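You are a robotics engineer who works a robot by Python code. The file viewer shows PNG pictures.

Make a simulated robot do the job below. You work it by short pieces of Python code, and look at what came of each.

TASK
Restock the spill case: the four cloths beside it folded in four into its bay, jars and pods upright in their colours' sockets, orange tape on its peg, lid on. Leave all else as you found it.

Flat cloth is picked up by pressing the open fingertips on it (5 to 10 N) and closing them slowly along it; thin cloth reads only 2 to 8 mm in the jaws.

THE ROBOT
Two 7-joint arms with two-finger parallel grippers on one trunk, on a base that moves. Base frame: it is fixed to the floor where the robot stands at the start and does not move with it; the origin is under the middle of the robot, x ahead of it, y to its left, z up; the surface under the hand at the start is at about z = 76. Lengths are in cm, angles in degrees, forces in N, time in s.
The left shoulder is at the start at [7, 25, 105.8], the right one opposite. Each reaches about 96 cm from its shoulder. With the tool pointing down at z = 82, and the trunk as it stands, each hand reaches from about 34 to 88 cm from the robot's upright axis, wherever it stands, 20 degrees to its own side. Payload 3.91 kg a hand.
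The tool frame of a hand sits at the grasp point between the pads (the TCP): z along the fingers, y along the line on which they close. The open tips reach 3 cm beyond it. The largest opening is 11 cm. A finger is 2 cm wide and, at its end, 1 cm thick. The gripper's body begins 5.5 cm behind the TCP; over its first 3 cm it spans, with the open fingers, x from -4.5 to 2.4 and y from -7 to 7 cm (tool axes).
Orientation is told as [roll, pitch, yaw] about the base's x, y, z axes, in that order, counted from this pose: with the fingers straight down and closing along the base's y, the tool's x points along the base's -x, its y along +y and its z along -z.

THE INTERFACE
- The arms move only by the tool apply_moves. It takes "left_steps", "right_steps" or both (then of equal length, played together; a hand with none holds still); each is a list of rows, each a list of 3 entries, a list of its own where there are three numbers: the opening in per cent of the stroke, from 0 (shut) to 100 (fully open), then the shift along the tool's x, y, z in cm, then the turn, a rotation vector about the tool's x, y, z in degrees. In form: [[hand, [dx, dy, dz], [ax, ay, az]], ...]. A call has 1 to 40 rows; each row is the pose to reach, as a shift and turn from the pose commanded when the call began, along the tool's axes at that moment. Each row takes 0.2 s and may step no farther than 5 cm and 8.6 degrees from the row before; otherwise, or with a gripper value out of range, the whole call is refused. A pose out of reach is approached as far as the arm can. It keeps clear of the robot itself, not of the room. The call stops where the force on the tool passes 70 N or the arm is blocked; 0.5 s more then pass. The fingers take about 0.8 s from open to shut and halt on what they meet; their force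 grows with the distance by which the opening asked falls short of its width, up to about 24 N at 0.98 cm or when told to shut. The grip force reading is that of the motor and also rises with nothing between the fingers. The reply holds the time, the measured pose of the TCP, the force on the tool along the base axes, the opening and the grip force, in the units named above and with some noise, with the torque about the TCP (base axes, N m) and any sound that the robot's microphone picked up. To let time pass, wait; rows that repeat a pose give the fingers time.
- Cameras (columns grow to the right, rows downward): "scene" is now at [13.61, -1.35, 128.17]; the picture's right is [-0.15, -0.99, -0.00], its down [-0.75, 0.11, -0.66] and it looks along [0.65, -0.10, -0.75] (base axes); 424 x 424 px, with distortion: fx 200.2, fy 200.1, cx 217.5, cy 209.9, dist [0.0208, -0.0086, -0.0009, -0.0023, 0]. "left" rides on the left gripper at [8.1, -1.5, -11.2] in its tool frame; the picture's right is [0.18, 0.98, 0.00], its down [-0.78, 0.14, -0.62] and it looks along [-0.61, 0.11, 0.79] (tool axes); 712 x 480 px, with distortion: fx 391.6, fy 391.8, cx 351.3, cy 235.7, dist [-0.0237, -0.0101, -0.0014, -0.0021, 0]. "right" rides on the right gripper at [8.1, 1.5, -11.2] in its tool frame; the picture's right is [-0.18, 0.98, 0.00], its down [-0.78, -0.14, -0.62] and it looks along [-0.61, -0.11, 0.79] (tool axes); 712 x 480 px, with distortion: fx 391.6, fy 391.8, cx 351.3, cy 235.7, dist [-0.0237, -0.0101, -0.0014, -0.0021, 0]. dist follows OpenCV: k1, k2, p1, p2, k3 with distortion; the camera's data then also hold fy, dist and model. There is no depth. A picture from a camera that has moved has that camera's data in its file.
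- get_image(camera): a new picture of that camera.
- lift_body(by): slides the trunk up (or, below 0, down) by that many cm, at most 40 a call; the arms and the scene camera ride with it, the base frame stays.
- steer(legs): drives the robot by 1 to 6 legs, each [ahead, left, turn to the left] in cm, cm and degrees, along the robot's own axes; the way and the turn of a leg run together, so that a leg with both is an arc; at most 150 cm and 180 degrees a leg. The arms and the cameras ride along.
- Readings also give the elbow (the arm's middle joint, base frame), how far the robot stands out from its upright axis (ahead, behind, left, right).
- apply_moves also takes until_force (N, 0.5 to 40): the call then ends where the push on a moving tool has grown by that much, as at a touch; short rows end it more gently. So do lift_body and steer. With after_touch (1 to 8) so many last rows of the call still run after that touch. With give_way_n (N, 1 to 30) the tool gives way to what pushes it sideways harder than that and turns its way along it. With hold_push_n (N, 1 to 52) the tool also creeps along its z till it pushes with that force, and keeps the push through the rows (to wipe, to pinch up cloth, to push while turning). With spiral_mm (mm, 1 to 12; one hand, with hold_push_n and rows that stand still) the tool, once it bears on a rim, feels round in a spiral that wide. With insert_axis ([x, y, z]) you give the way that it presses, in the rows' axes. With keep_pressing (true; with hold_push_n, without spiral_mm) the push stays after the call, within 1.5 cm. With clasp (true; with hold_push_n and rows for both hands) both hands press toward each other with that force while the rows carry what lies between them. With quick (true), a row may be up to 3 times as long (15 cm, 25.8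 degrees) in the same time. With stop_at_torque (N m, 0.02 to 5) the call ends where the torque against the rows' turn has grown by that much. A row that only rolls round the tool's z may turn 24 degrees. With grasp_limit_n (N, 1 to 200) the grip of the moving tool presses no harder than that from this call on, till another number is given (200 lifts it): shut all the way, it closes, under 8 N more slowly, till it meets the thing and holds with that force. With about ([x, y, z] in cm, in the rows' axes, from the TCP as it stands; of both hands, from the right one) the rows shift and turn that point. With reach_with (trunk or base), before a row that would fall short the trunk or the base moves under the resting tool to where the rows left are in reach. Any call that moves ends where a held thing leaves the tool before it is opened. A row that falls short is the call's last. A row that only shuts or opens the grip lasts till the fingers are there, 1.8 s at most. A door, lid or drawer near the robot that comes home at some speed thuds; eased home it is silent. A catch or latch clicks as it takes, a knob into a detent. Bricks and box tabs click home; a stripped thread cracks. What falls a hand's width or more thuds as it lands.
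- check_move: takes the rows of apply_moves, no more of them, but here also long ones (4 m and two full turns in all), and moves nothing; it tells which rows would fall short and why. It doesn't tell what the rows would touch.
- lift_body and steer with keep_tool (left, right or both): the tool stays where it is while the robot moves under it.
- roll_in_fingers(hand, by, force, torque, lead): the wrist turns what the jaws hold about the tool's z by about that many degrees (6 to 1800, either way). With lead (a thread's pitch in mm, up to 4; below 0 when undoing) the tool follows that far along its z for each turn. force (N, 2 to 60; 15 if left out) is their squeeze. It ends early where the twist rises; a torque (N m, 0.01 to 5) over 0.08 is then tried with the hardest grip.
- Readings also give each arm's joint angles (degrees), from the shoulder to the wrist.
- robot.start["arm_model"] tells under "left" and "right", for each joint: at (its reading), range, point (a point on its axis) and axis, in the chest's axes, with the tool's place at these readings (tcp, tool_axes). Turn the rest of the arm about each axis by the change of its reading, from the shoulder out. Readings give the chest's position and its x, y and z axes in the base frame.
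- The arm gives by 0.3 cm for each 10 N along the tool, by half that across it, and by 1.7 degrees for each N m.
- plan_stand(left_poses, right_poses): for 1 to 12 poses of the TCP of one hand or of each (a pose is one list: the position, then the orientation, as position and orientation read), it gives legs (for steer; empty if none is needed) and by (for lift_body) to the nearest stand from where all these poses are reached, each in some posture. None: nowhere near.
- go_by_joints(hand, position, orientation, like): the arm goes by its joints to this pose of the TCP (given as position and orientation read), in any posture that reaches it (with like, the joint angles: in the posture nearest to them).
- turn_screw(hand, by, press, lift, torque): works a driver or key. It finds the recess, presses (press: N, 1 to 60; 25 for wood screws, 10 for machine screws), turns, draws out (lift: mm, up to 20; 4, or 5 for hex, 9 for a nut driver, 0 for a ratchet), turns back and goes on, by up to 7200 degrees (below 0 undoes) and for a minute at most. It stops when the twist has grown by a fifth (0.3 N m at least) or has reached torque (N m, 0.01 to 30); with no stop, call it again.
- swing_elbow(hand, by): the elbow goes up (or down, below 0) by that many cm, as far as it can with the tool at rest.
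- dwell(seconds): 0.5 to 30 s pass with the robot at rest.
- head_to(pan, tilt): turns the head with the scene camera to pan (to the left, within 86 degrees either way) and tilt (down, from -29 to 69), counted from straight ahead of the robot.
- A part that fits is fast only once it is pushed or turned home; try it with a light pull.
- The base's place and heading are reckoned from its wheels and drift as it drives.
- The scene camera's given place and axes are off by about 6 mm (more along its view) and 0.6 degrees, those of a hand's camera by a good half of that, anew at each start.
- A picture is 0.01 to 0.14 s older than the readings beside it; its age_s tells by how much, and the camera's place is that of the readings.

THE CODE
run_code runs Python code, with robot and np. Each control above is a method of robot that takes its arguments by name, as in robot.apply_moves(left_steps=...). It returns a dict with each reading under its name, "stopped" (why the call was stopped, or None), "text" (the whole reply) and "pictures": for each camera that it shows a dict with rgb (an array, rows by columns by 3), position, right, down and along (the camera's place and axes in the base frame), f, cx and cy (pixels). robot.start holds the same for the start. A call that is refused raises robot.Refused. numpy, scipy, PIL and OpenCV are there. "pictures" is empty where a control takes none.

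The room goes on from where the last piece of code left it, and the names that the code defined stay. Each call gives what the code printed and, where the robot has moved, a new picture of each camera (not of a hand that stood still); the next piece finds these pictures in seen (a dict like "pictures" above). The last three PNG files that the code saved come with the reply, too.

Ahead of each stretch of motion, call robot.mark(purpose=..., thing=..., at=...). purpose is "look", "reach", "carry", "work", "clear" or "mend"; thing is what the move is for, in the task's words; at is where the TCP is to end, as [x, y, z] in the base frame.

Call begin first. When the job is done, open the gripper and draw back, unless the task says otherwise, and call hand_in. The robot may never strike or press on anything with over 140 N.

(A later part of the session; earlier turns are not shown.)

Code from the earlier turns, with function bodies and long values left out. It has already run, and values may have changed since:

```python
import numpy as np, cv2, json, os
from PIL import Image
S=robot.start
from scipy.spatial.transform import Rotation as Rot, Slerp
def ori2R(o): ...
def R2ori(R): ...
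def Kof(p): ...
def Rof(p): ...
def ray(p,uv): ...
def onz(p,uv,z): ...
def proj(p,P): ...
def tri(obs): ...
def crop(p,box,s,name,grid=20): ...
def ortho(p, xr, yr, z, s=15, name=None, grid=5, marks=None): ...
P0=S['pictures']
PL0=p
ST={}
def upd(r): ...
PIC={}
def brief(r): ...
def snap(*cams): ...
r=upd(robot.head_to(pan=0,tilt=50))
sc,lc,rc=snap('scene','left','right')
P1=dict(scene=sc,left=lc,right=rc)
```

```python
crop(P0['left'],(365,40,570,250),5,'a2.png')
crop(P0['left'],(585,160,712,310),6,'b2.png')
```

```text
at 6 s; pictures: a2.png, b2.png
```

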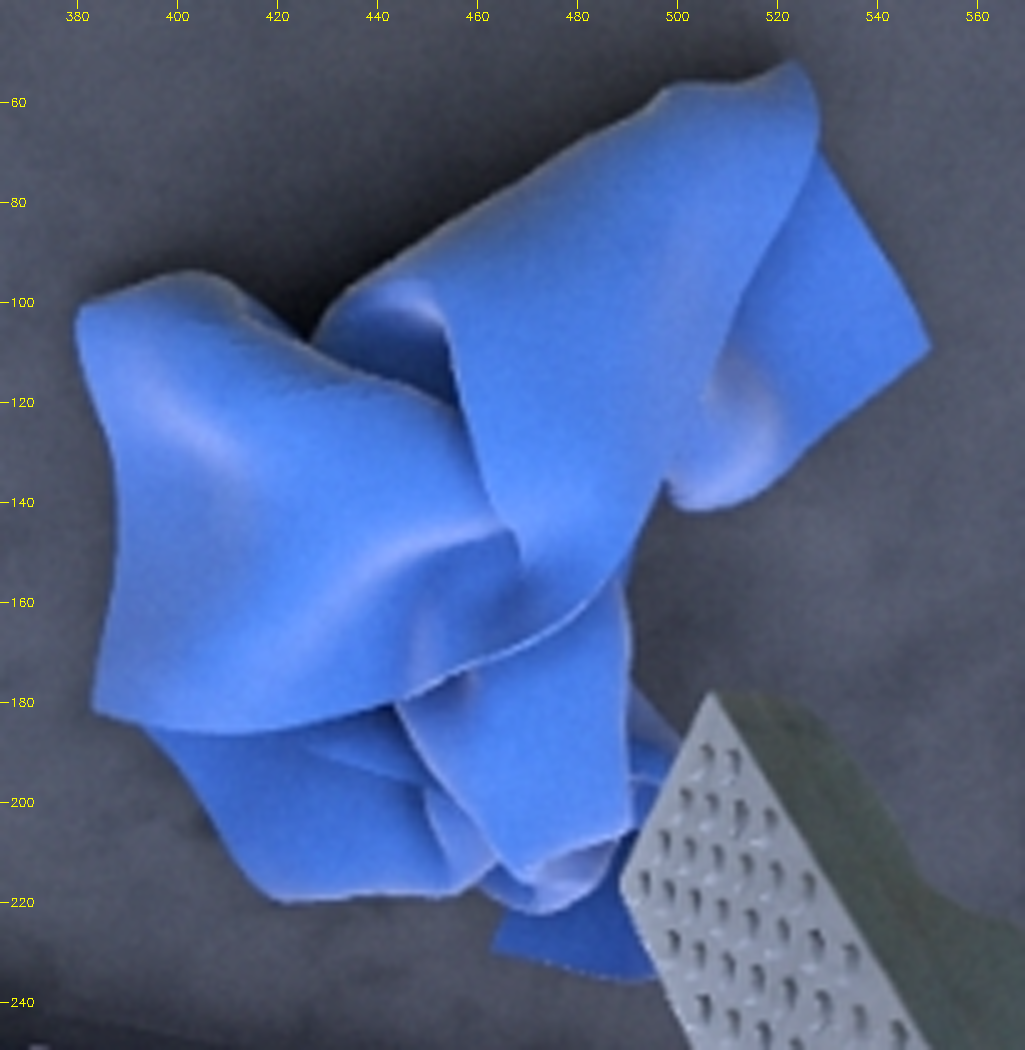

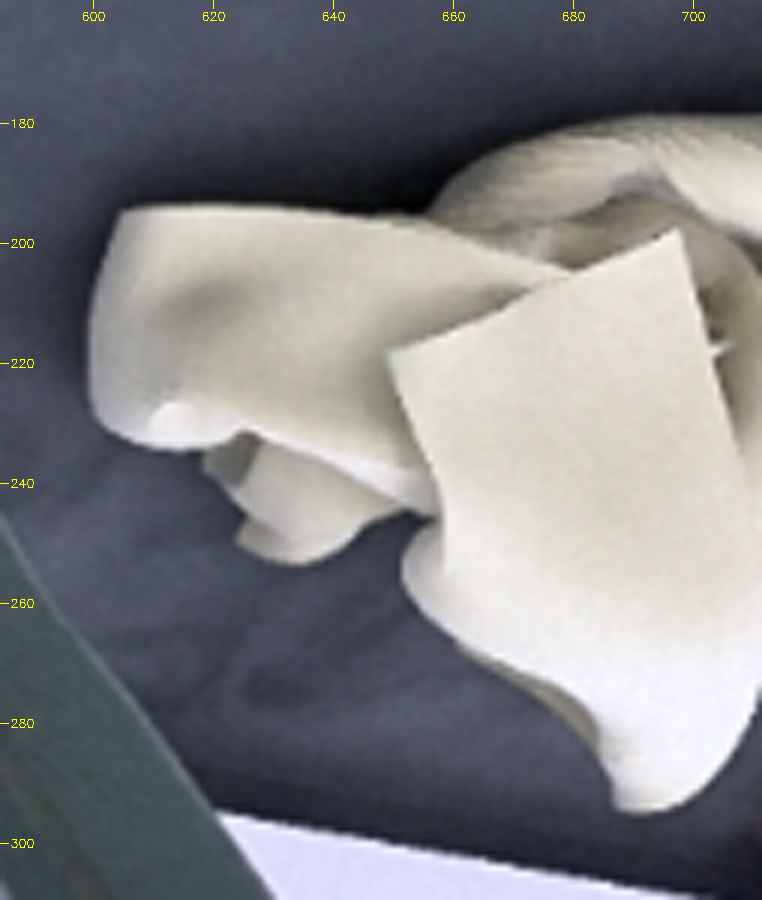

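```python
from scipy.interpolate import PchipInterpolator
GR={'left':100.,'right':100.}
def pose(h): return np.array(ST[h+'_position'],float),ori2R(ST[h+'_orientation'])
def asR(o):
    o=np.array(o,float)
    return o if o.shape==(3,3) else ori2R(o)
def pct(w): return float(np.clip(w/11*100,0,100))
def mkpath(h,wps,knots=None):
    # wps: list of (pos, ori or None, opening cm or None)
    p,R=pose(h);Ps=[p];Rs=[R];Gs=[GR[h]]
    for w in wps:
        Ps.append(Ps[-1] if w[0] is None else np.array(w[0],float))
        Rs.append(Rs[-1] if len(w)<2 or w[1] is None else asR(w[1]))
        Gs.append(Gs[-1] if len(w)<3 or w[2] is None else pct(w[2]))
    return np.array(Ps),Rs,np.array(Gs)
def seglen(Ps,Rs,v,wv):
    return np.array([max(np.linalg.norm(Ps[i+1]-Ps[i])/v,np.degrees(Rot.from_matrix(Rs[i].T@Rs[i+1]).magnitude())/wv,0.05) for i in range(len(Ps)-1)])
def plan(L=None,Rr=None,v=18,wv=36,ease=0.5,hold=0,mint=0.4):
    H={h:mkpath(h,w) for h,w in(('left',L),('right',Rr)) if w}
    sl={h:seglen(x[0],x[1],v,wv) for h,x in H.items()}
    if len(H)==2 and len(sl['left'])==len(sl['right']):
        m=np.maximum(sl['left'],sl['right']);sl={h:m for h in H}
    T=max(max(s.sum() for s in sl.values()),mint)
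    F={}
    for h,(Ps,Rs,Gs) in H.items():
        k=np.r_[0,np.cumsum(sl[h])];k/=k[-1]
        F[h]=(PchipInterpolator(k,Ps),Slerp(k,Rot.from_matrix(np.array(Rs))),k,Gs)
    n=int(np.ceil((T+ease)/0.2))
    while True:
        tt=np.linspace(0,1,400);e=min(ease/(n*0.2),0.5)
        vel=np.minimum(1,np.minimum(tt,1-tt)/max(e,1e-6));ss=np.cumsum(vel);ss=(ss-ss[0])/(ss[-1]-ss[0])
        s=np.clip(np.interp(np.arange(0,n+1)/n,tt,ss),0,1)
        out={};ok=True
        for h,(fp,fr,k,Gs) in F.items():
            P=fp(s);Rm=fr(s);G=np.interp(s,k,Gs)
            if np.linalg.norm(np.diff(P,axis=0),axis=1).max()>4.8 or np.degrees((Rm[:-1].inv()*Rm[1:]).magnitude()).max()>8.3: ok=False
            seq=[(P[i],Rm[i].as_matrix(),G[i]) for i in range(1,n+1)]
            out[h]=seq+[seq[-1]]*hold
        if ok: return out
        n+=1
def torows(h,seq,base=None):
    p,R=base or pose(h)
    return [[round(float(g),2),[round(float(x),3) for x in R.T@(P-p)],[round(float(x),3) for x in Rot.from_matrix(R.T@Q).as_rotvec(degrees=True)]] for P,Q,g in seq]
def play(seqs,quiet=False,**kw):
    n=len(next(iter(seqs.values())));i=0
    while i<n:
        j=min(i+40,n)
        a={h+'_steps':torows(h,s[i:j],None if i==0 else (s[i-1][0],s[i-1][1])) for h,s in seqs.items()}
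        r=upd(robot.apply_moves(**a,**kw))
        for h,s in seqs.items(): GR[h]=float(s[j-1][2])
        if r['stopped']: break
        i=j
    if not quiet: brief(r)
    return r
def go(L=None,Rr=None,v=18,wv=36,ease=0.5,hold=0,mint=0.4,quiet=False,**kw):
    return play(plan(L,Rr,v,wv,ease,hold,mint),quiet=quiet,**kw)
def chk(L=None,Rr=None,v=18,wv=36):
    s=plan(L,Rr,v,wv)
    a={}
    for h,q in s.items():
        if len(q)>40: q=[q[int(i)] for i in np.linspace(0,len(q)-1,40)]
        a[h+'_steps']=torows(h,q)
    r=robot.check_move(**a)
    print('rows',len(next(iter(s.values()))),r['text'])
    return r
def tips(h,w=None):
    p,R=pose(h);w=ST[h+'_grip_width'] if w is None else w
    return np.array([p+R@np.array([x,y*w/2,3]) for y in(-1,1) for x in(-1,1)])
print(onz(P1['left'],(330.5,169.7),76.3),onz(P1['scene'],(181.7,167),76.3))
print(tri([(P1['left'],(330.5,169.7)),(P1['scene'],(181.7,167))]))
print(onz(P1['left'],[(297,119),(269,204)],76.3))
print('raised',tri([(P1['left'],(201,107.7)),(P0['left'],(697.5,198))]))
print('raised2',tri([(P1['left'],(148.5,132)),(P0['left'],(649.5,218))]))
print('tips',proj(P1['left'],tips('left')))
ortho(P1['left'],(66,94),(40,92),76.3,s=24,name='a.png',grid=2)
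```

```text
[80.03 65.9  76.3 ] [79.72 65.55 76.3 ]
(array([80.37, 65.81, 75.75]), [0.11881615347359079, 0.1188161534735765])
[[75.01 61.83 76.3 ]
 [85.57 59.56 76.3 ]]
raised (array([74.11, 53.61, 79.96]), [0.1653072055037218, 0.16530720550369485])
raised2 (array([76.92, 49.03, 80.72]), [0.24440201531051603, 0.24440201531050149])
tips [[215.76 180.65]
 [214.23 135.88]
 [467.91 219.34]
 [485.04 180.84]]
at 6 s; pictures: a.png
```

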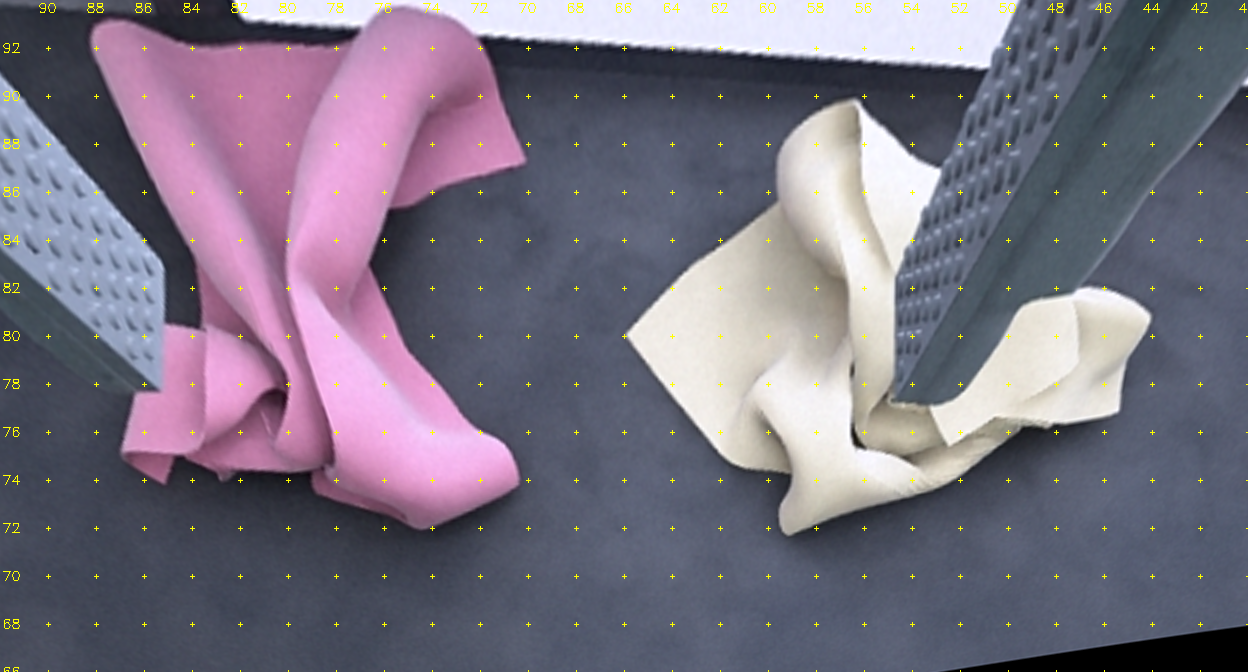

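```python
W=[([80,63.2,84],[0,0,0],4.0)]
chk(L=W)
robot.mark(purpose='reach',thing='corner of the cream cloth',at=[80,63.2,79])
r=go(L=W)
p=snap('left')
ortho(p,(70,92),(50,76),76.3,s=36,name='a.png',grid=2,marks=tips('left'))
```

```text
rows 9 every row is in reach
t 9.2 stop=None
 l p[79.87, 63.28, 84.18] o[0.1, 0.0, -0.1] F[0.1, 0.0, -0.1] w3.90 gf0.0 j[84.7, 9.5, -79.7, 41.2, 79.3, -92.1, 31.3]
 r p[43.91, 13.75, 95.78] o[0.0, 0.3, -0.5] F[0.2, 0.1, -0.2] w11.01 gf0.1 j[58.5, 69.1, -36.8, 123.8, -86.1, 115.4, -129.4]
 left joints allow a turn about the tool's z of: [200.0, -140.0]
Traceback (most recent call last):
  File "code8", line 7, in <module>
    ortho(p,(70,92),(50,76),76.3,s=36,name='a.png',grid=2,marks=tips('left'))
    ~~~~~^^^^^^^^^^^^^^^^^^^^^^^^^^^^^^^^^^^^^^^^^^^^^^^^^^^^^^^^^^^^^^^^^^^^
  File "code2", line 68, in ortho
    for m in (marks or []):
              ^^^^^^^^^^^
ValueError: The truth value of an array with more than one element is ambiguous. Use a.any() or a.all()
at 9 s; pictures: scene, left
```

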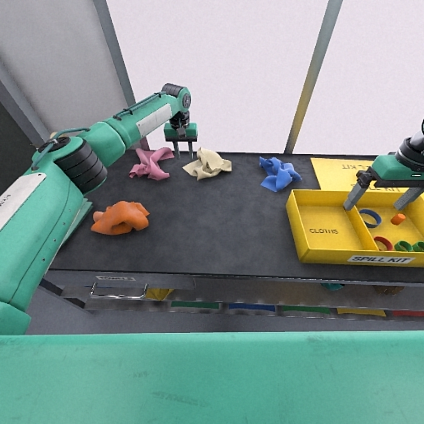

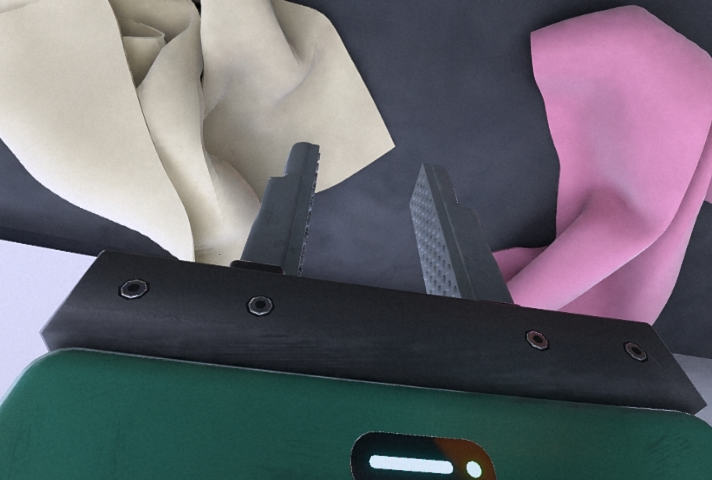

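```python
p=PIC['left'];pA=p
print(tri([(P1['left'],(330.5,169.7)),(p,(395,147))]))
print(onz(p,(395,147),76.3))
t=tips('left');print(t,proj(p,t))
ortho(p,(70,92),(50,76),76.3,s=36,name='a.png',grid=2,marks=list(t))
crop(p,(260,110,480,240),5,'b.png')
```

```text
(array([80.76, 65.98, 75.01]), [0.044440317674785366, 0.04444031767477102])
[80.24 65.74 76.3 ]
[[80.87 61.33 81.18]
 [78.87 61.34 81.18]
 [80.87 65.23 81.18]
 [78.87 65.24 81.18]] [[300.75 193.78]
 [305.91 150.94]
 [390.37 207.56]
 [402.19 166.97]]
at 9 s; pictures: a.png, b.png
```

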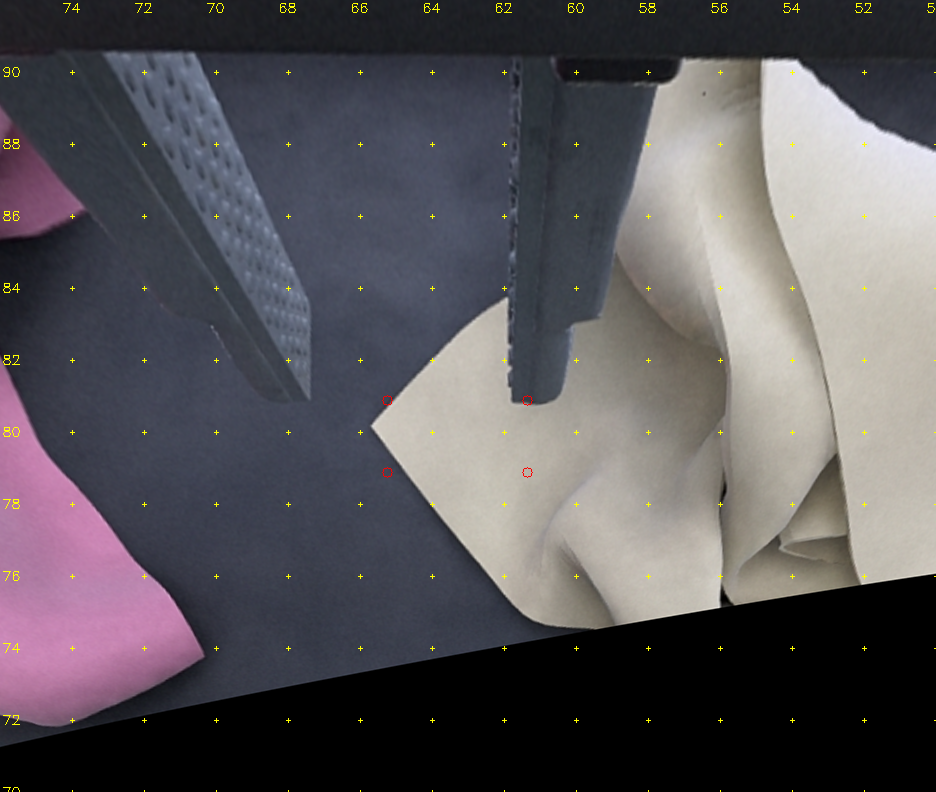

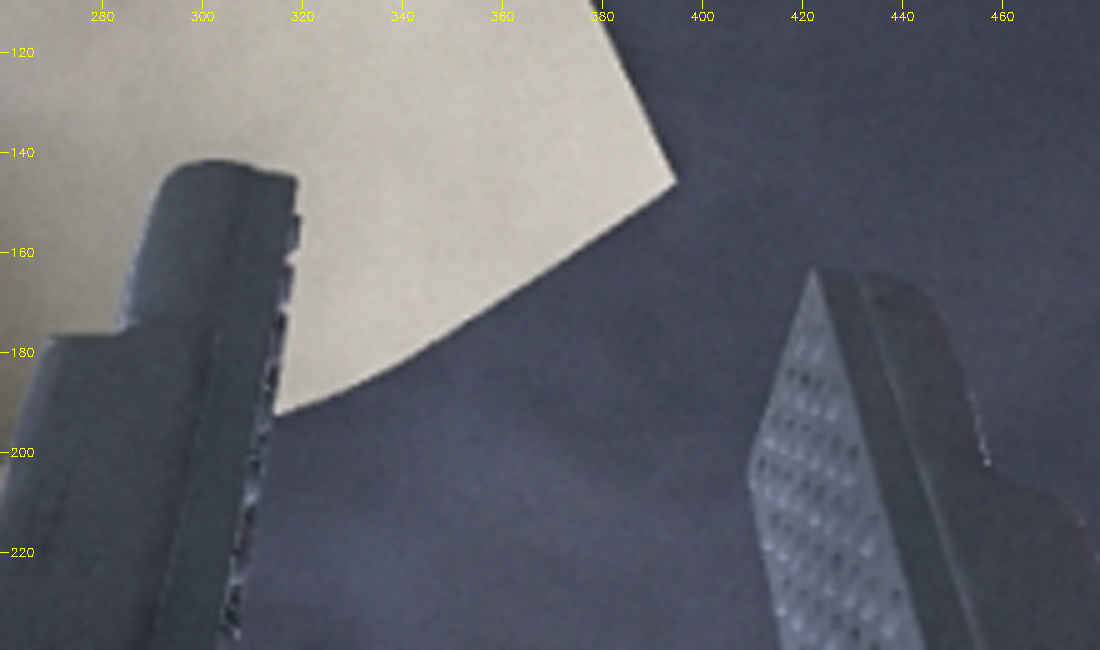

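```python
a=crop(P1['left'],(185,110,255,200),7,None,grid=10);b=crop(P1['left'],(470,160,540,250),7,None,grid=10)
Image.fromarray(np.hstack([a,b])).save('a.png')
a=crop(P1['right'],(185,160,255,250),7,None,grid=10);b=crop(P1['right'],(465,120,535,210),7,None,grid=10)
Image.fromarray(np.hstack([a,b])).save('b.png')
```

```text
at 9 s; pictures: a.png, b.png
```

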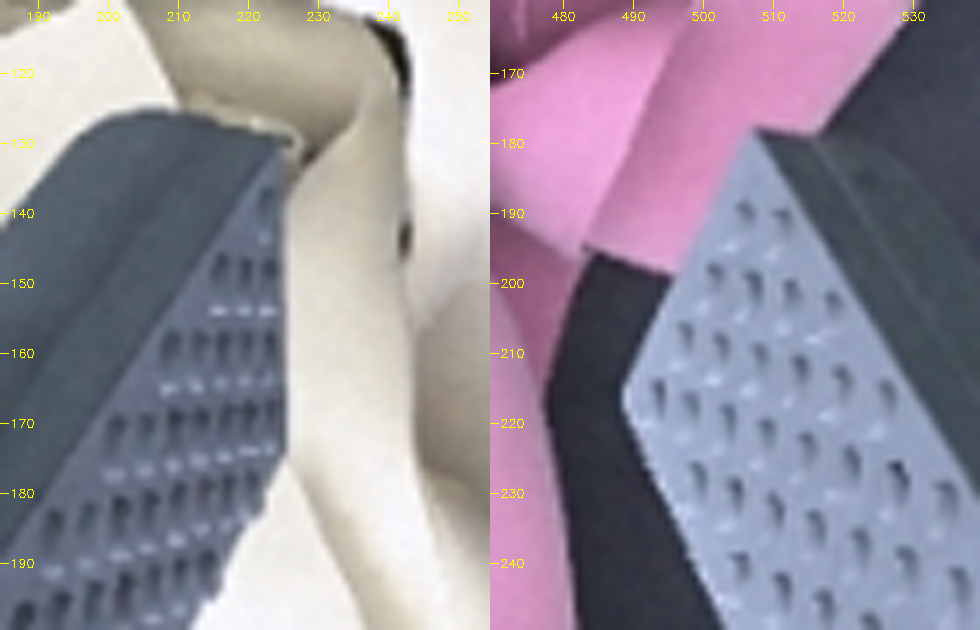

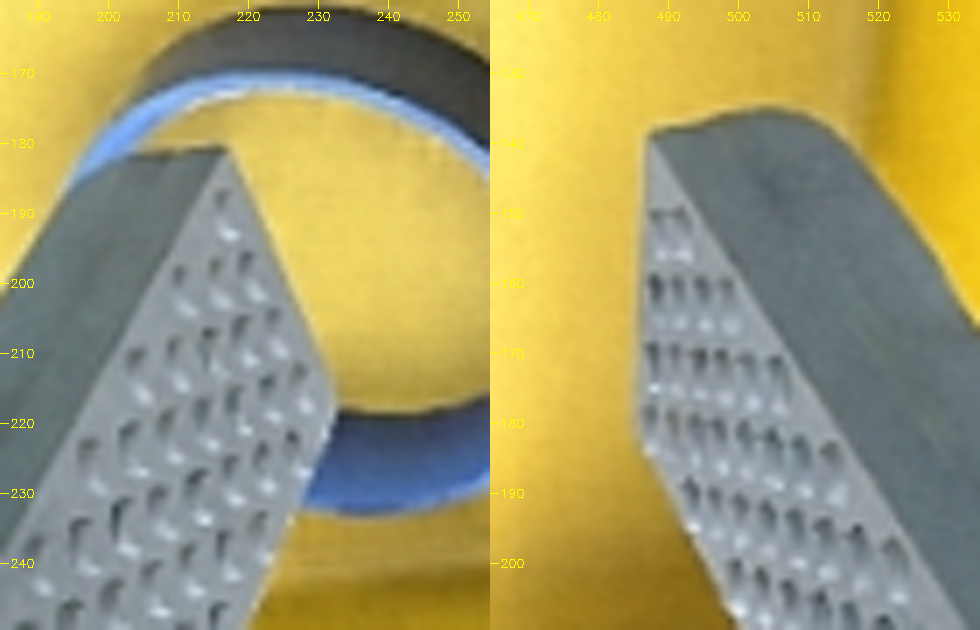

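```python
from scipy.optimize import least_squares
def camtool(h):
    p=S['pictures'][h];t=np.array(S[h+'_position']);R=ori2R(S[h+'_orientation'])
    return R.T@(p['position']-t),R.T@Rof(p)
CAL={'left':np.zeros(6),'right':np.zeros(6),'scene':np.zeros(6)}
def cor(p,c):
    q=dict(p);R=Rof(p)
    q['position']=np.array(p['position'])+R@c[:3]
    R2=R@Rot.from_rotvec(c[3:],degrees=True).as_matrix()
    q['right'],q['down'],q['along']=R2.T
    return q
def toolcam(h):
    t,R=camtool(h);q=dict(S['pictures'][h]);q['position']=t;q['right'],q['down'],q['along']=R.T;return q
TO={'left':[(11.01,1,-1,(226,129)),(11.01,-1,-1,(225.7,174.5)),(11.01,1,1,(507.3,177.7)),(11.01,-1,1,(488.2,216.5)),(3.9,1,-1,(319,145)),(3.9,1,1,(422,163.3)),(3.9,-1,1,(409,205))],
    'right':[(11.01,1,-1,(217,180.3)),(11.01,-1,-1,(232.6,217.8)),(11.01,1,1,(487,138.3)),(11.01,-1,1,(485.5,182.5))]}
def res(x):
    out=[]
    for i,h in enumerate(('left','right')):
        c=x[6*i:6*i+6];q=cor(toolcam(h),c)
        for w,sx,sy,uv in TO[h]:
            out+=list((proj(q,[sx*x[12],sy*(w/2+x[13]),3+x[14]])-uv)/0.7)
        out+=list(c[:3]/0.3)+list(c[3:]/0.3)
    out+=[(x[12]-1)/.1,x[13]/.1,x[14]/.05]
    return out
f=least_squares(res,np.r_[np.zeros(12),1,0,0]);print(f.x,np.round(f.fun,1))
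CAL['left']=f.x[:6];CAL['right']=f.x[6:12]
a=cor(P1['left'],CAL['left']);b=cor(pA,CAL['left'])
print(tri([(a,(330.5,169.7)),(b,(395,146))]),onz(b,(395,146),76.2),onz(a,(330.5,169.7),76.2))
def snap(*cams):
    out=[]
    for c in cams:
        r=robot.get_image(camera=c); upd(r); raw=r['pictures'][c]; q=cor(raw,CAL[c]); q['raw']={k:v for k,v in raw.items() if k!='rgb'}; q['st']=dict(ST); out.append(q)
    return out[0] if len(out)==1 else out
```

```text
[-0.57  0.14  0.41  0.   -0.3  -0.32 -0.04  0.09 -0.23 -0.01  0.03 -0.4   0.99  0.09 -0.  ] [-1.1  0.1  0.3  0.7 -0.8 -0.  -0.5  0.6  0.9  0.2  0.8 -0.5  0.2 -1.1 -1.9  0.5  1.4  0.  -1.  -1.1 -0.7  0.2  0.6  0.4  0.2  0.3 -0.1 -1.  -0.1  0.3 -0.8
 -0.   0.1 -1.3 -0.1  0.9 -0. ]
(array([80.86, 65.19, 75.5 ]), [0.03253794427538726, 0.03253794427540804]) [80.58 65.07 76.2 ] [80.45 65.15 76.2 ]
at 9 s; pictures: none, as the robot has not moved
```

```python
robot.mark(purpose='reach',thing='corner of the cream cloth',at=[80.5,62.4,79])
r=go(L=[([80.5,62.4,81],[0,0,0],4.0),([80.5,62.4,77.8],[0,0,0],4.0)],v=3,ease=0.2,until_force=3)
def pinch(hs,n=8,F=7,pre=2,w1=0):
    a={}
    for h in hs:
        g=GR[h]
        a[h+'_steps']=[[g,[0,0,0],[0,0,0]]]*pre+[[float(x),[0,0,0],[0,0,0]] for x in np.linspace(g,w1,n+1)[1:]]+[[w1,[0,0,0],[0,0,0]]]
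        GR[h]=w1
    r=upd(robot.apply_moves(**a,hold_push_n=F));brief(r);return r
pb=snap('left')
if r['stopped']:
    robot.mark(purpose='work',thing='pinch the corner of the cream cloth',at=ST['left_position'])
    r=pinch(['left'])
crop(pb,(200,60,520,280),3,'a.png')
crop(snap('left'),(200,60,520,280),3,'b.png')
```

```text
t 12.3 stop=stopped in row 11 (left hand): the force on the tool changed by as much as was asked; the commanded pose now lies on the row's line, as far along as the tool got
 l p[80.51, 62.39, 78.89] o[0.1, 0.1, -0.1] F[0.4, -0.3, 0.8] w3.90 gf0.0 j[81.0, 6.0, -79.5, 34.9, 77.0, -88.0, 28.6]
 r p[43.92, 13.74, 95.76] o[0.0, 0.3, -0.5] F[0.0, 0.1, -0.1] w11.01 gf0.1 j[58.5, 69.0, -36.8, 123.8, -86.1, 115.4, -129.4]
 left joints allow a turn about the tool's z of: [200.0, -140.0] | stopped in row 11 (left hand): the force on the tool changed by as much as was asked; the commanded pose now lies on the row's line, as far along as the tool got
t 16.5 stop=None
 l p[80.53, 62.41, 78.86] o[-0.2, -0.4, 0.3] F[1.7, 0.3, 8.6] w0.26 gf24.1 j[80.8, 6.3, -79.1, 35.3, 76.7, -87.5, 29.0]
 r p[43.88, 13.72, 95.79] o[0.0, 0.2, -0.5] F[0.0, -0.2, -0.4] w11.01 gf0.0 j[58.5, 69.0, -36.9, 123.7, -86.1, 115.4, -129.4]
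 left joints allow a turn about the tool's z of: [200.0, -140.0]
at 17 s; pictures: scene, left, a.png, b.png
```

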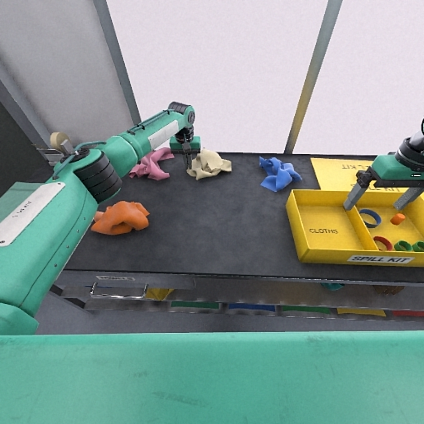

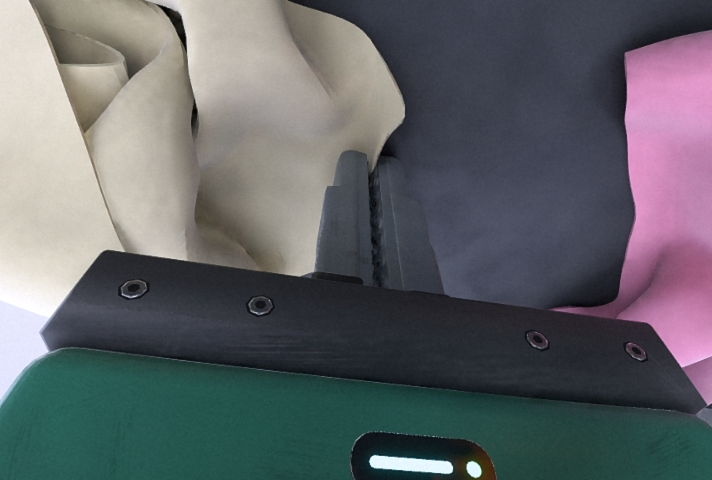

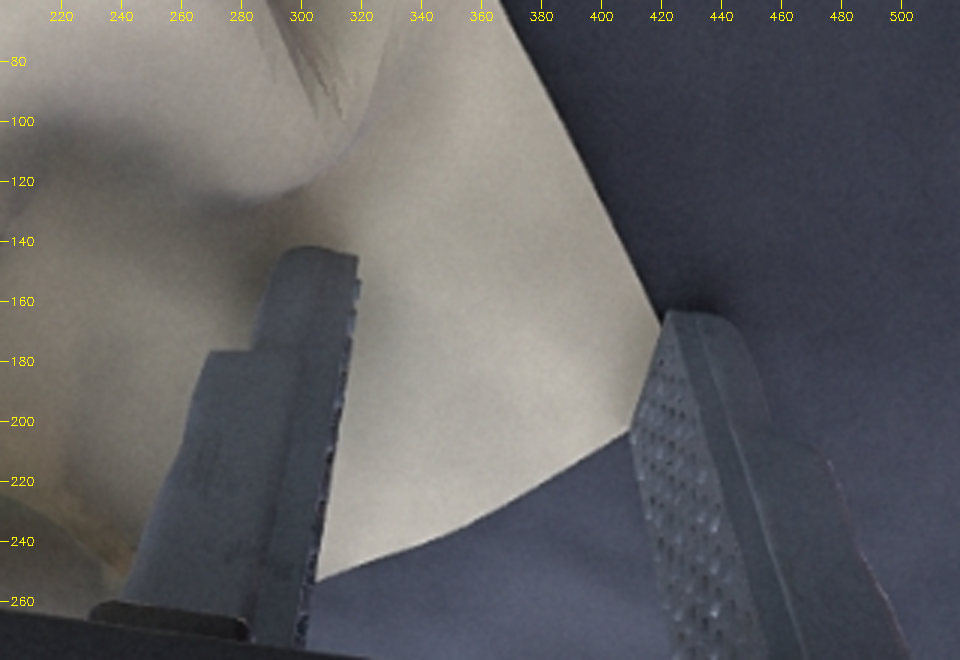

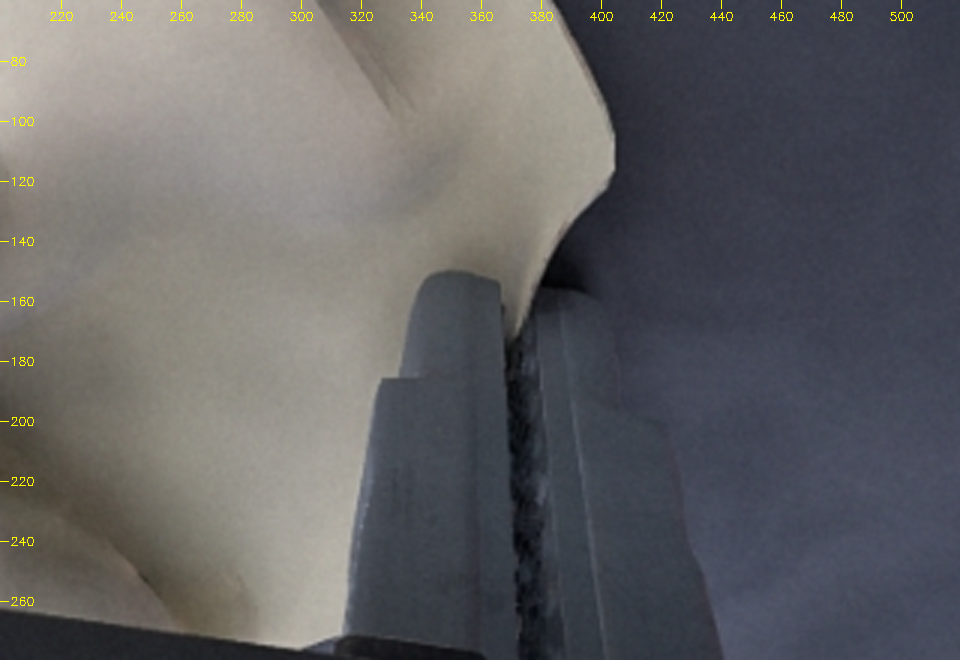

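```python
ZT=75.85
WL=[([79,62.4,92],[0,-5,0]),([68,61,108],[0,-25,0]),([58,58,118],[0,-45,0])]
WR=[([46,20,99],[0,-10,20],8),([48,28,101],[0,-25,45],7),([50,34,101],[0,-35,65],6)]
r=chk(L=WL,Rr=WR)
print({k:v for k,v in r.items() if k!='text'})
```

```text
rows 16 right hand would fall short: row 14, 15, 16 (row 14: joint 7 at its end (1 is at the shoulder); short by 0.5 cm and 2.0 degrees; another posture of the arm reaches the last pose; with reach_with the robot looks for a place from which the rows are in reach)
{'stopped': None, 'right hand would fall short': 'row 14, 15, 16 (row 14: joint 7 at its end (1 is at the shoulder); short by 0.5 cm and 2.0 degrees; another posture of the arm reaches the last pose; with reach_with the robot looks for a place from which the rows are in reach)', 'pictures': {}}
at 17 s; pictures: scene
```

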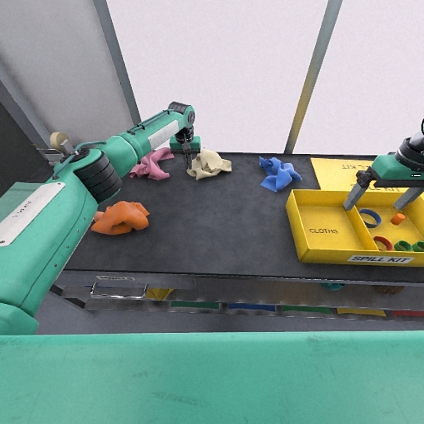

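```python
robot.mark(purpose='carry',thing='the cream cloth, lifted by a corner',at=[58,58,118])
r=go(L=WL,v=16,hold=3)
sc=snap('scene')
Image.fromarray(sc['rgb']).resize((1272,1272),Image.LANCZOS).save('s1.png')
```

```text
t 20.8 stop=None
 l p[58.21, 58.07, 117.81] o[0.3, -44.4, -0.3] F[0.0, -0.1, -0.2] w0.26 gf24.0 j[110.0, 27.1, -72.5, 107.4, 70.6, -101.8, 75.0]
 r p[43.92, 13.74, 95.78] o[0.0, 0.2, -0.5] F[0.1, 0.1, -0.3] w11.01 gf0.0 j[58.4, 69.0, -36.9, 123.7, -86.2, 115.3, -129.5]
 left joints allow a turn about the tool's z of: [250.0, -100.0]
at 21 s; pictures: scene, left, s1.png
```

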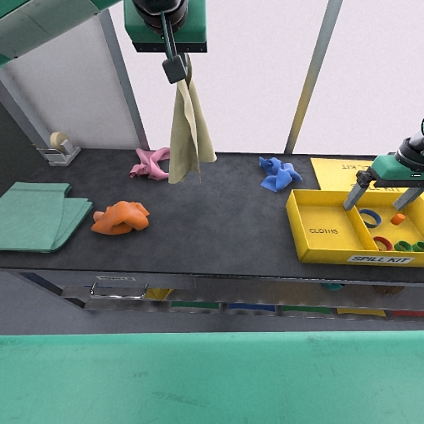

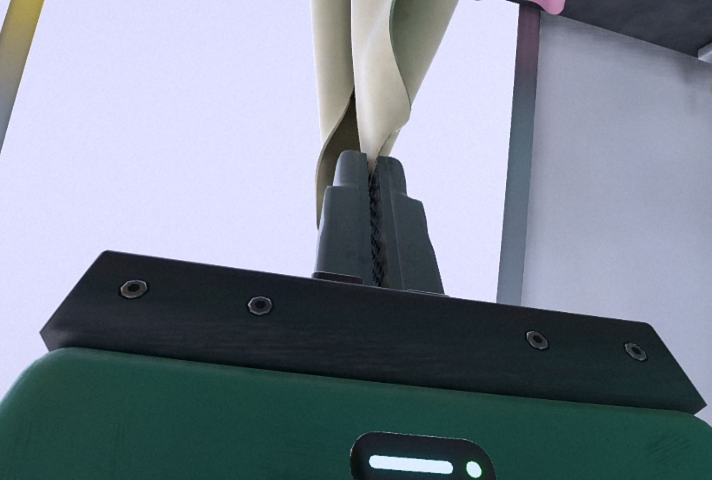

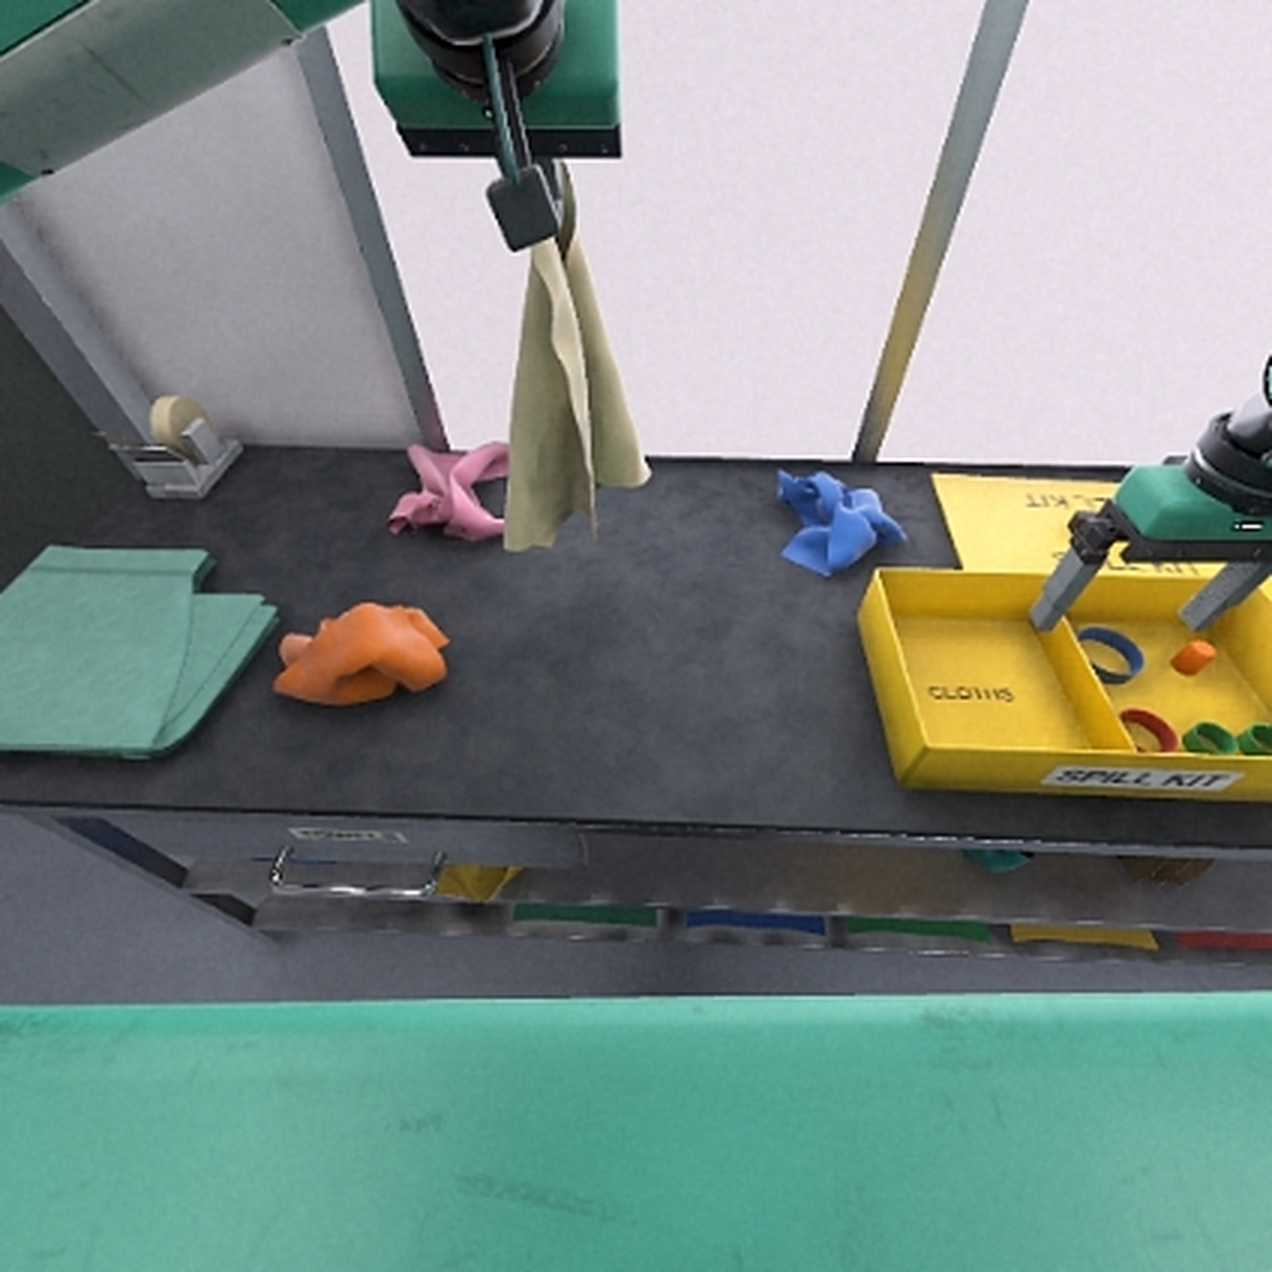

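```python
AM=S['arm_model']
def chest(): return np.array(ST['chest position']),np.array(ST['chest axes']).T
def fk(h,q,pts=False):
    m=AM[h];T=np.eye(4);J=[]
    for i in range(7):
        a=np.array(m['axis'][i]);a=a/np.linalg.norm(a);pt=np.array(m['point'][i])
        J.append(T[:3,:3]@pt+T[:3,3])
        Ri=Rot.from_rotvec(a*np.radians(q[i]-m['at'][i])).as_matrix()
        Ti=np.eye(4);Ti[:3,:3]=Ri;Ti[:3,3]=pt-Ri@pt;T=T@Ti
    c,C=chest()
    p=c+C@(T[:3,:3]@np.array(m['tcp'])+T[:3,3]);R=C@T[:3,:3]@np.array(m['tool_axes']).T
    if pts: return p,R,np.array([c+C@j for j in J])
    return p,R
def ik(h,p,o,q0):
    R=asR(o);rg=np.array(AM[h]['range'])
    def f(q):
        a,B=fk(h,q);return np.r_[a-p,Rot.from_matrix(B.T@R).as_rotvec(degrees=True)*.5,(q-q0)*0.004]
    q0=np.array(q0,float)
    s=least_squares(f,np.clip(q0,rg[:,0]+1.1,rg[:,1]-1.1),bounds=(rg[:,0]+1,rg[:,1]-1))
    return s.x,np.linalg.norm(s.fun[:6])
for h in('left','right'):
    p,R=fk(h,ST[h+'_joint angles']);print(p,R2ori(R),ST[h+'_position'])
q=np.array(ST['right_joint angles']);qf=q.copy();qf[4]+=180;qf[5]*=-1;qf[6]+=180
print(qf,fk('right',qf)[0],R2ori(fk('right',qf)[1]))
for P,o in(([52,36,98],[0,-40,60]),([52,38,98],[0,-45,75]),([56,50,92],[0,-45,75]),([56,50,92],[0,-45,30])):
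    s,e=ik('right',np.array(P),o,qf);print(P,o,s,e,fk('right',s,True)[2][3])
crop(sc,(140,40,250,200),7,'a.png',grid=10)
```

```text
[ 57.72  58.21 117.99] [  0.27 -44.52  -0.33] [58.21, 58.07, 117.81]
[43.56 13.89 95.97] [ 0.01  0.06 -0.44] [43.92, 13.74, 95.78]
[  58.4   69.   -36.9  123.7   93.8 -115.3   50.5] [43.57 13.9  95.96] [ 0.    0.06 -0.45]
[52, 36, 98] [0, -40, 60] [ 57.05  46.05 -37.08 124.21  81.55 -84.96   4.72] 0.002458280479457515 [31.54 -1.56 91.58]
[52, 38, 98] [0, -45, 75] [ 53.55  42.06 -33.34 119.92  89.14 -83.89 -11.76] 0.003256192881652201 [32.13  0.42 89.07]
[56, 50, 92] [0, -45, 75] [ 56.93  28.86 -48.68 111.22  75.44 -75.8   -8.48] 0.0032927124744919706 [37.4   8.38 87.41]
[56, 50, 92] [0, -45, 30] [ 62.2   26.43 -60.27 121.72  40.41 -86.97  47.53] 0.0031497582474520284 [39.56 10.1  89.63]
at 21 s; pictures: a.png
```

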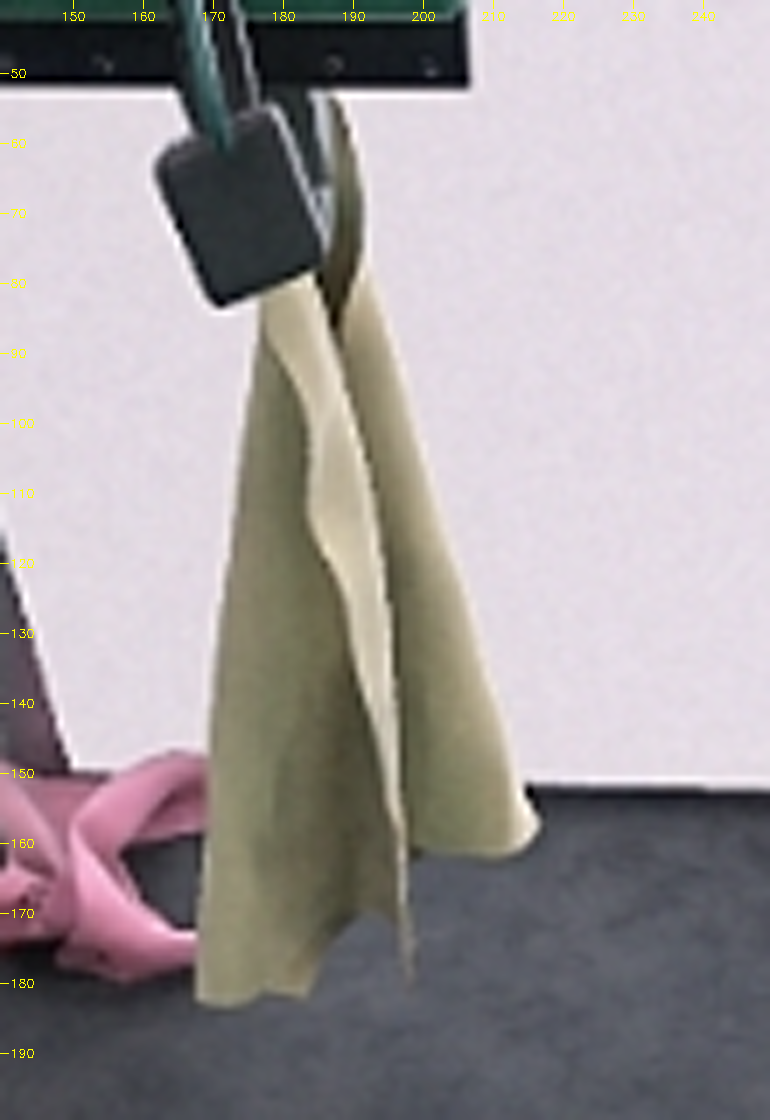

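```python
def ik2(h,p,o,q0,ez,dz=0):
    R=asR(o);rg=np.array(AM[h]['range']);p=np.array(p,float)-[0,0,dz]
    def f(q):
        a,B,J=fk(h,q,True);return np.r_[a-p,Rot.from_matrix(B.T@R).as_rotvec(degrees=True)*.5,(J[3][2]+dz-ez)*0.02]
    s=least_squares(f,np.clip(q0,rg[:,0]+3.1,rg[:,1]-3.1),bounds=(rg[:,0]+3,rg[:,1]-3))
    return s.x,round(np.linalg.norm(s.fun[:6]),2),fk(h,s.x,True)[2][3]+[0,0,dz]
for dz in(0,10):
  for ez in(100,108):
    for P,o in(([50,38,98],[0,-40,60]),([54,53,92],[0,-45,75]),([54,53,92],[0,-45,30]),([54,53,92],[0,-70,50]),([45,40,79],[0,0,0]),([45,40,79],[0,0,90])):
        print(dz,ez,P,o,*ik2('right',P,o,qf,ez,dz))
d=ray(sc,(198,181))[0];o=sc['position']
for x in(50,52,54,56,58,60):
    P=o+d*(x-o[0])/d[0];print(P,np.linalg.norm(P-tips('left').mean(0)))
```

```text
0 100 [50, 38, 98] [0, -40, 60] [ 74.19  53.98 -59.34 127.61  85.76 -70.38  11.36] 0.0 [ 30.87  -4.93 100.  ]
0 100 [54, 53, 92] [0, -45, 75] [ 79.4   35.19 -77.98 113.36  83.08 -53.78   1.77] 0.0 [ 40.    4.9 100. ]
0 100 [54, 53, 92] [0, -45, 30] [ 80.29  27.49 -80.59 122.51  45.05 -78.23  64.71] 0.0 [ 42.64   9.62 100.  ]
0 100 [54, 53, 92] [0, -70, 50] [ 79.69  39.38 -91.41 126.04  18.62 -40.1   67.49] 0.0 [ 38.33   2.53 100.  ]
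0 100 [45, 40, 79] [0, 0, 0] [ 79.92  37.7  -91.68 121.5   79.13 -87.51  83.76] 0.0 [ 39.03   3.47 100.  ]
0 100 [45, 40, 79] [0, 0, 90] [ 79.92  37.71 -91.67 121.5   79.13 -87.51  -6.24] 0.0 [ 39.02   3.47 100.  ]
0 108 [50, 38, 98] [0, -40, 60] [ 94.95  57.89 -83.77 127.61  90.92 -57.28  11.78] 0.0 [ 29.44  -6.41 108.  ]
0 108 [54, 53, 92] [0, -45, 75] [ 94.05  35.87 -95.39 113.36  89.84 -40.97   2.85] 0.0 [ 40.18   4.52 108.  ]
0 108 [54, 53, 92] [0, -45, 30] [ 93.7   28.   -94.43 122.51  48.45 -68.93  73.81] 0.0 [ 42.9    9.31 108.  ]
0 108 [54, 53, 92] [0, -70, 50] [  94.89   37.3  -108.15  126.04    8.22  -37.05   87.79] 0.0 [ 39.57   3.62 108.  ]
0 108 [45, 40, 79] [0, 0, 0] [  94.8    35.56 -108.47  121.5    85.12  -74.61   85.57] 0.0 [ 40.26   4.63 108.  ]
0 108 [45, 40, 79] [0, 0, 90] [  94.8    35.57 -108.47  121.5    85.12  -74.61   -4.44] 0.0 [ 40.25   4.62 108.  ]
10 100 [50, 38, 98] [0, -40, 60] [ 50.59  50.75 -49.33 128.41  71.54 -70.81   5.88] 0.0 [ 27.92  -3.58 100.  ]
10 100 [54, 53, 92] [0, -45, 75] [ 61.59  33.55 -71.81 111.21  71.46 -54.67  -4.03] 0.0 [ 37.24   5.85 100.  ]
10 100 [54, 53, 92] [0, -45, 30] [ 63.71  27.34 -79.48 120.22  30.25 -75.73  60.18] 0.0 [ 39.55   9.72 100.  ]
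10 100 [54, 53, 92] [0, -70, 50] [ 60.7   38.51 -86.16 120.69   7.04 -36.02  61.83] 0.0 [ 35.12   3.04 100.  ]
10 100 [45, 40, 79] [0, 0, 0] [ 61.39  36.64 -85.86 116.14  63.76 -88.3   78.67] 0.0 [ 35.98   4.11 100.  ]
10 100 [45, 40, 79] [0, 0, 90] [ 61.39  36.65 -85.86 116.14  63.76 -88.3  -11.34] 0.0 [ 35.97   4.1  100.  ]
10 108 [50, 38, 98] [0, -40, 60] [ 68.96  56.96 -71.43 128.41  75.02 -58.03  10.13] 0.0 [ 28.68  -6.07 108.  ]
10 108 [54, 53, 92] [0, -45, 75] [ 76.6   35.53 -89.98 111.2   76.36 -41.74   0.97] 0.0 [ 39.48   4.73 108.  ]
10 108 [54, 53, 92] [0, -45, 30] [ 77.79  28.01 -94.34 120.21  33.25 -68.65  72.16] 0.0 [ 42.11   9.31 108.  ]
10 108 [54, 53, 92] [0, -70, 50] [  77.21   37.23 -104.96  120.69   -5.62  -35.85   85.89] 0.0 [ 38.76   3.7  108.  ]
10 108 [45, 40, 79] [0, 0, 0] [  77.46   35.43 -104.61  116.14   70.67  -75.37   84.14] 0.0 [ 39.48   4.74 108.  ]
10 108 [45, 40, 79] [0, 0, 90] [  77.46   35.44 -104.61  116.14   70.67  -75.38   -5.86] 0.0 [ 39.48   4.73 108.  ]
[50.   55.85 95.32] 22.919759534520296
[52.   56.09 93.52] 23.733239971570463
[54.   56.34 91.73] 24.81478075442792
[56.   56.58 89.94] 26.131118807788624
[58.   56.83 88.14] 27.648738819654383
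[60.   57.07 86.35] 29.336419488451927
at 21 s; pictures: none, as the robot has not moved
```

```python
def hull(h):
    cy=-1.5 if h=='left' else 1.5
    pts=[[x,y,3] for x in(-1,1) for y in(-6.5,6.5)]+[[x,y,z] for x in(-4.5,2.4) for y in(-7.5,7.5) for z in(-5.5,-12)]+[[x,cy+y,z] for x in(6,11) for y in(-2.2,2.2) for z in(-10,-15)]
    return np.array(pts,float)
tgt=([50,38,99],[0,-40,60])
qt,e,el=ik2('right',*tgt,qf,104);print(qt,e,el)
q=np.array(ST['right_joint angles'])
for s in np.linspace(0,1,11):
    p,R,J=fk('right',q+(qt-q)*s,True);H=p+hull('right')@R.T
    print(round(s,1),p,R[:,2],'low',H[H[:,2].argmin()],'maxy',H[:,1].max().round(1),J[3])
```

```text
[ 83.95  56.12 -69.17 127.28  89.23 -65.33  11.78] 0.0 [ 30.4   -5.75 104.  ]
0.0 [43.56 13.89 95.97] [-0.  0. -1.] low [44.5   7.38 92.97] maxy 21.4 [ 20.58 -10.43  99.06]
0.1 [42.63 22.9  97.42] [-0.06  0.41 -0.91] low [42.47 18.1  92.02] maxy 30.1 [ 21.63 -10.05  99.19]
0.2 [ 40.92  30.5  102.04] [-0.16  0.73 -0.66] low [38.67 28.25 95.55] maxy 37.1 [22.68 -9.65 99.41]
0.3 [ 40.16  35.58 108.67] [-0.21  0.93 -0.3 ] low [ 38.74  27.36 102.58] maxy 40.8 [23.72 -9.22 99.7 ]
0.4 [ 41.57  38.08 115.35] [-0.14  0.99  0.06] low [ 37.    25.65 108.63] maxy 42.0 [ 24.75  -8.78 100.08]
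0.5 [ 45.34  38.75 119.98] [0.05 0.95 0.31] low [ 50.46  29.11 109.93] maxy 42.2 [ 25.77  -8.32 100.54]
0.6 [ 50.4   38.67 121.07] [0.32 0.87 0.37] low [ 48.05  31.11 108.5 ] maxy 42.4 [ 26.76  -7.84 101.08]
0.7 [ 54.91  38.65 118.2 ] [0.56 0.8  0.23] low [ 50.84  29.33 108.07] maxy 43.0 [ 27.73  -7.34 101.69]
0.8 [ 56.91  38.87 112.26] [ 0.67  0.74 -0.08] low [ 54.99  26.18 103.9 ] maxy 43.8 [ 28.66  -6.83 102.39]
0.9 [ 55.24  38.91 105.12] [ 0.59  0.67 -0.45] low [47.6  26.9  99.45] maxy 44.2 [ 29.55  -6.3  103.16]
1.0 [50. 38. 99.] [ 0.32  0.56 -0.77] low [44.95 42.26 96.06] maxy 43.6 [ 30.4   -5.75 104.  ]
at 21 s; pictures: none, as the robot has not moved
```

```python
robot.mark(purpose='reach',thing='second corner of the cream cloth',at=tgt[0])
r=upd(robot.go_by_joints(hand='right',position=tgt[0],orientation=tgt[1],like=[float(x) for x in qt]));brief(r);print(r['right_elbow'])
sc,rc=snap('scene','right')
crop(rc,(100,0,612,300),2.5,'a.png')
```

```text
t 26.5 stop=None
 l p[58.21, 58.11, 117.79] o[0.3, -44.4, -0.3] F[-0.1, -0.1, -0.5] w0.26 gf24.1 j[110.1, 27.1, -72.5, 107.4, 70.6, -101.8, 75.1]
 r p[50.03, 37.96, 99.03] o[0.0, -40.3, 60.2] F[-0.5, -0.2, 0.3] w11.01 gf0.1 j[82.8, 56.1, -67.4, 127.9, 89.0, -66.0, 11.9]
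[30.42, -5.81, 103.59]
at 26 s; pictures: scene, right, a.png
```

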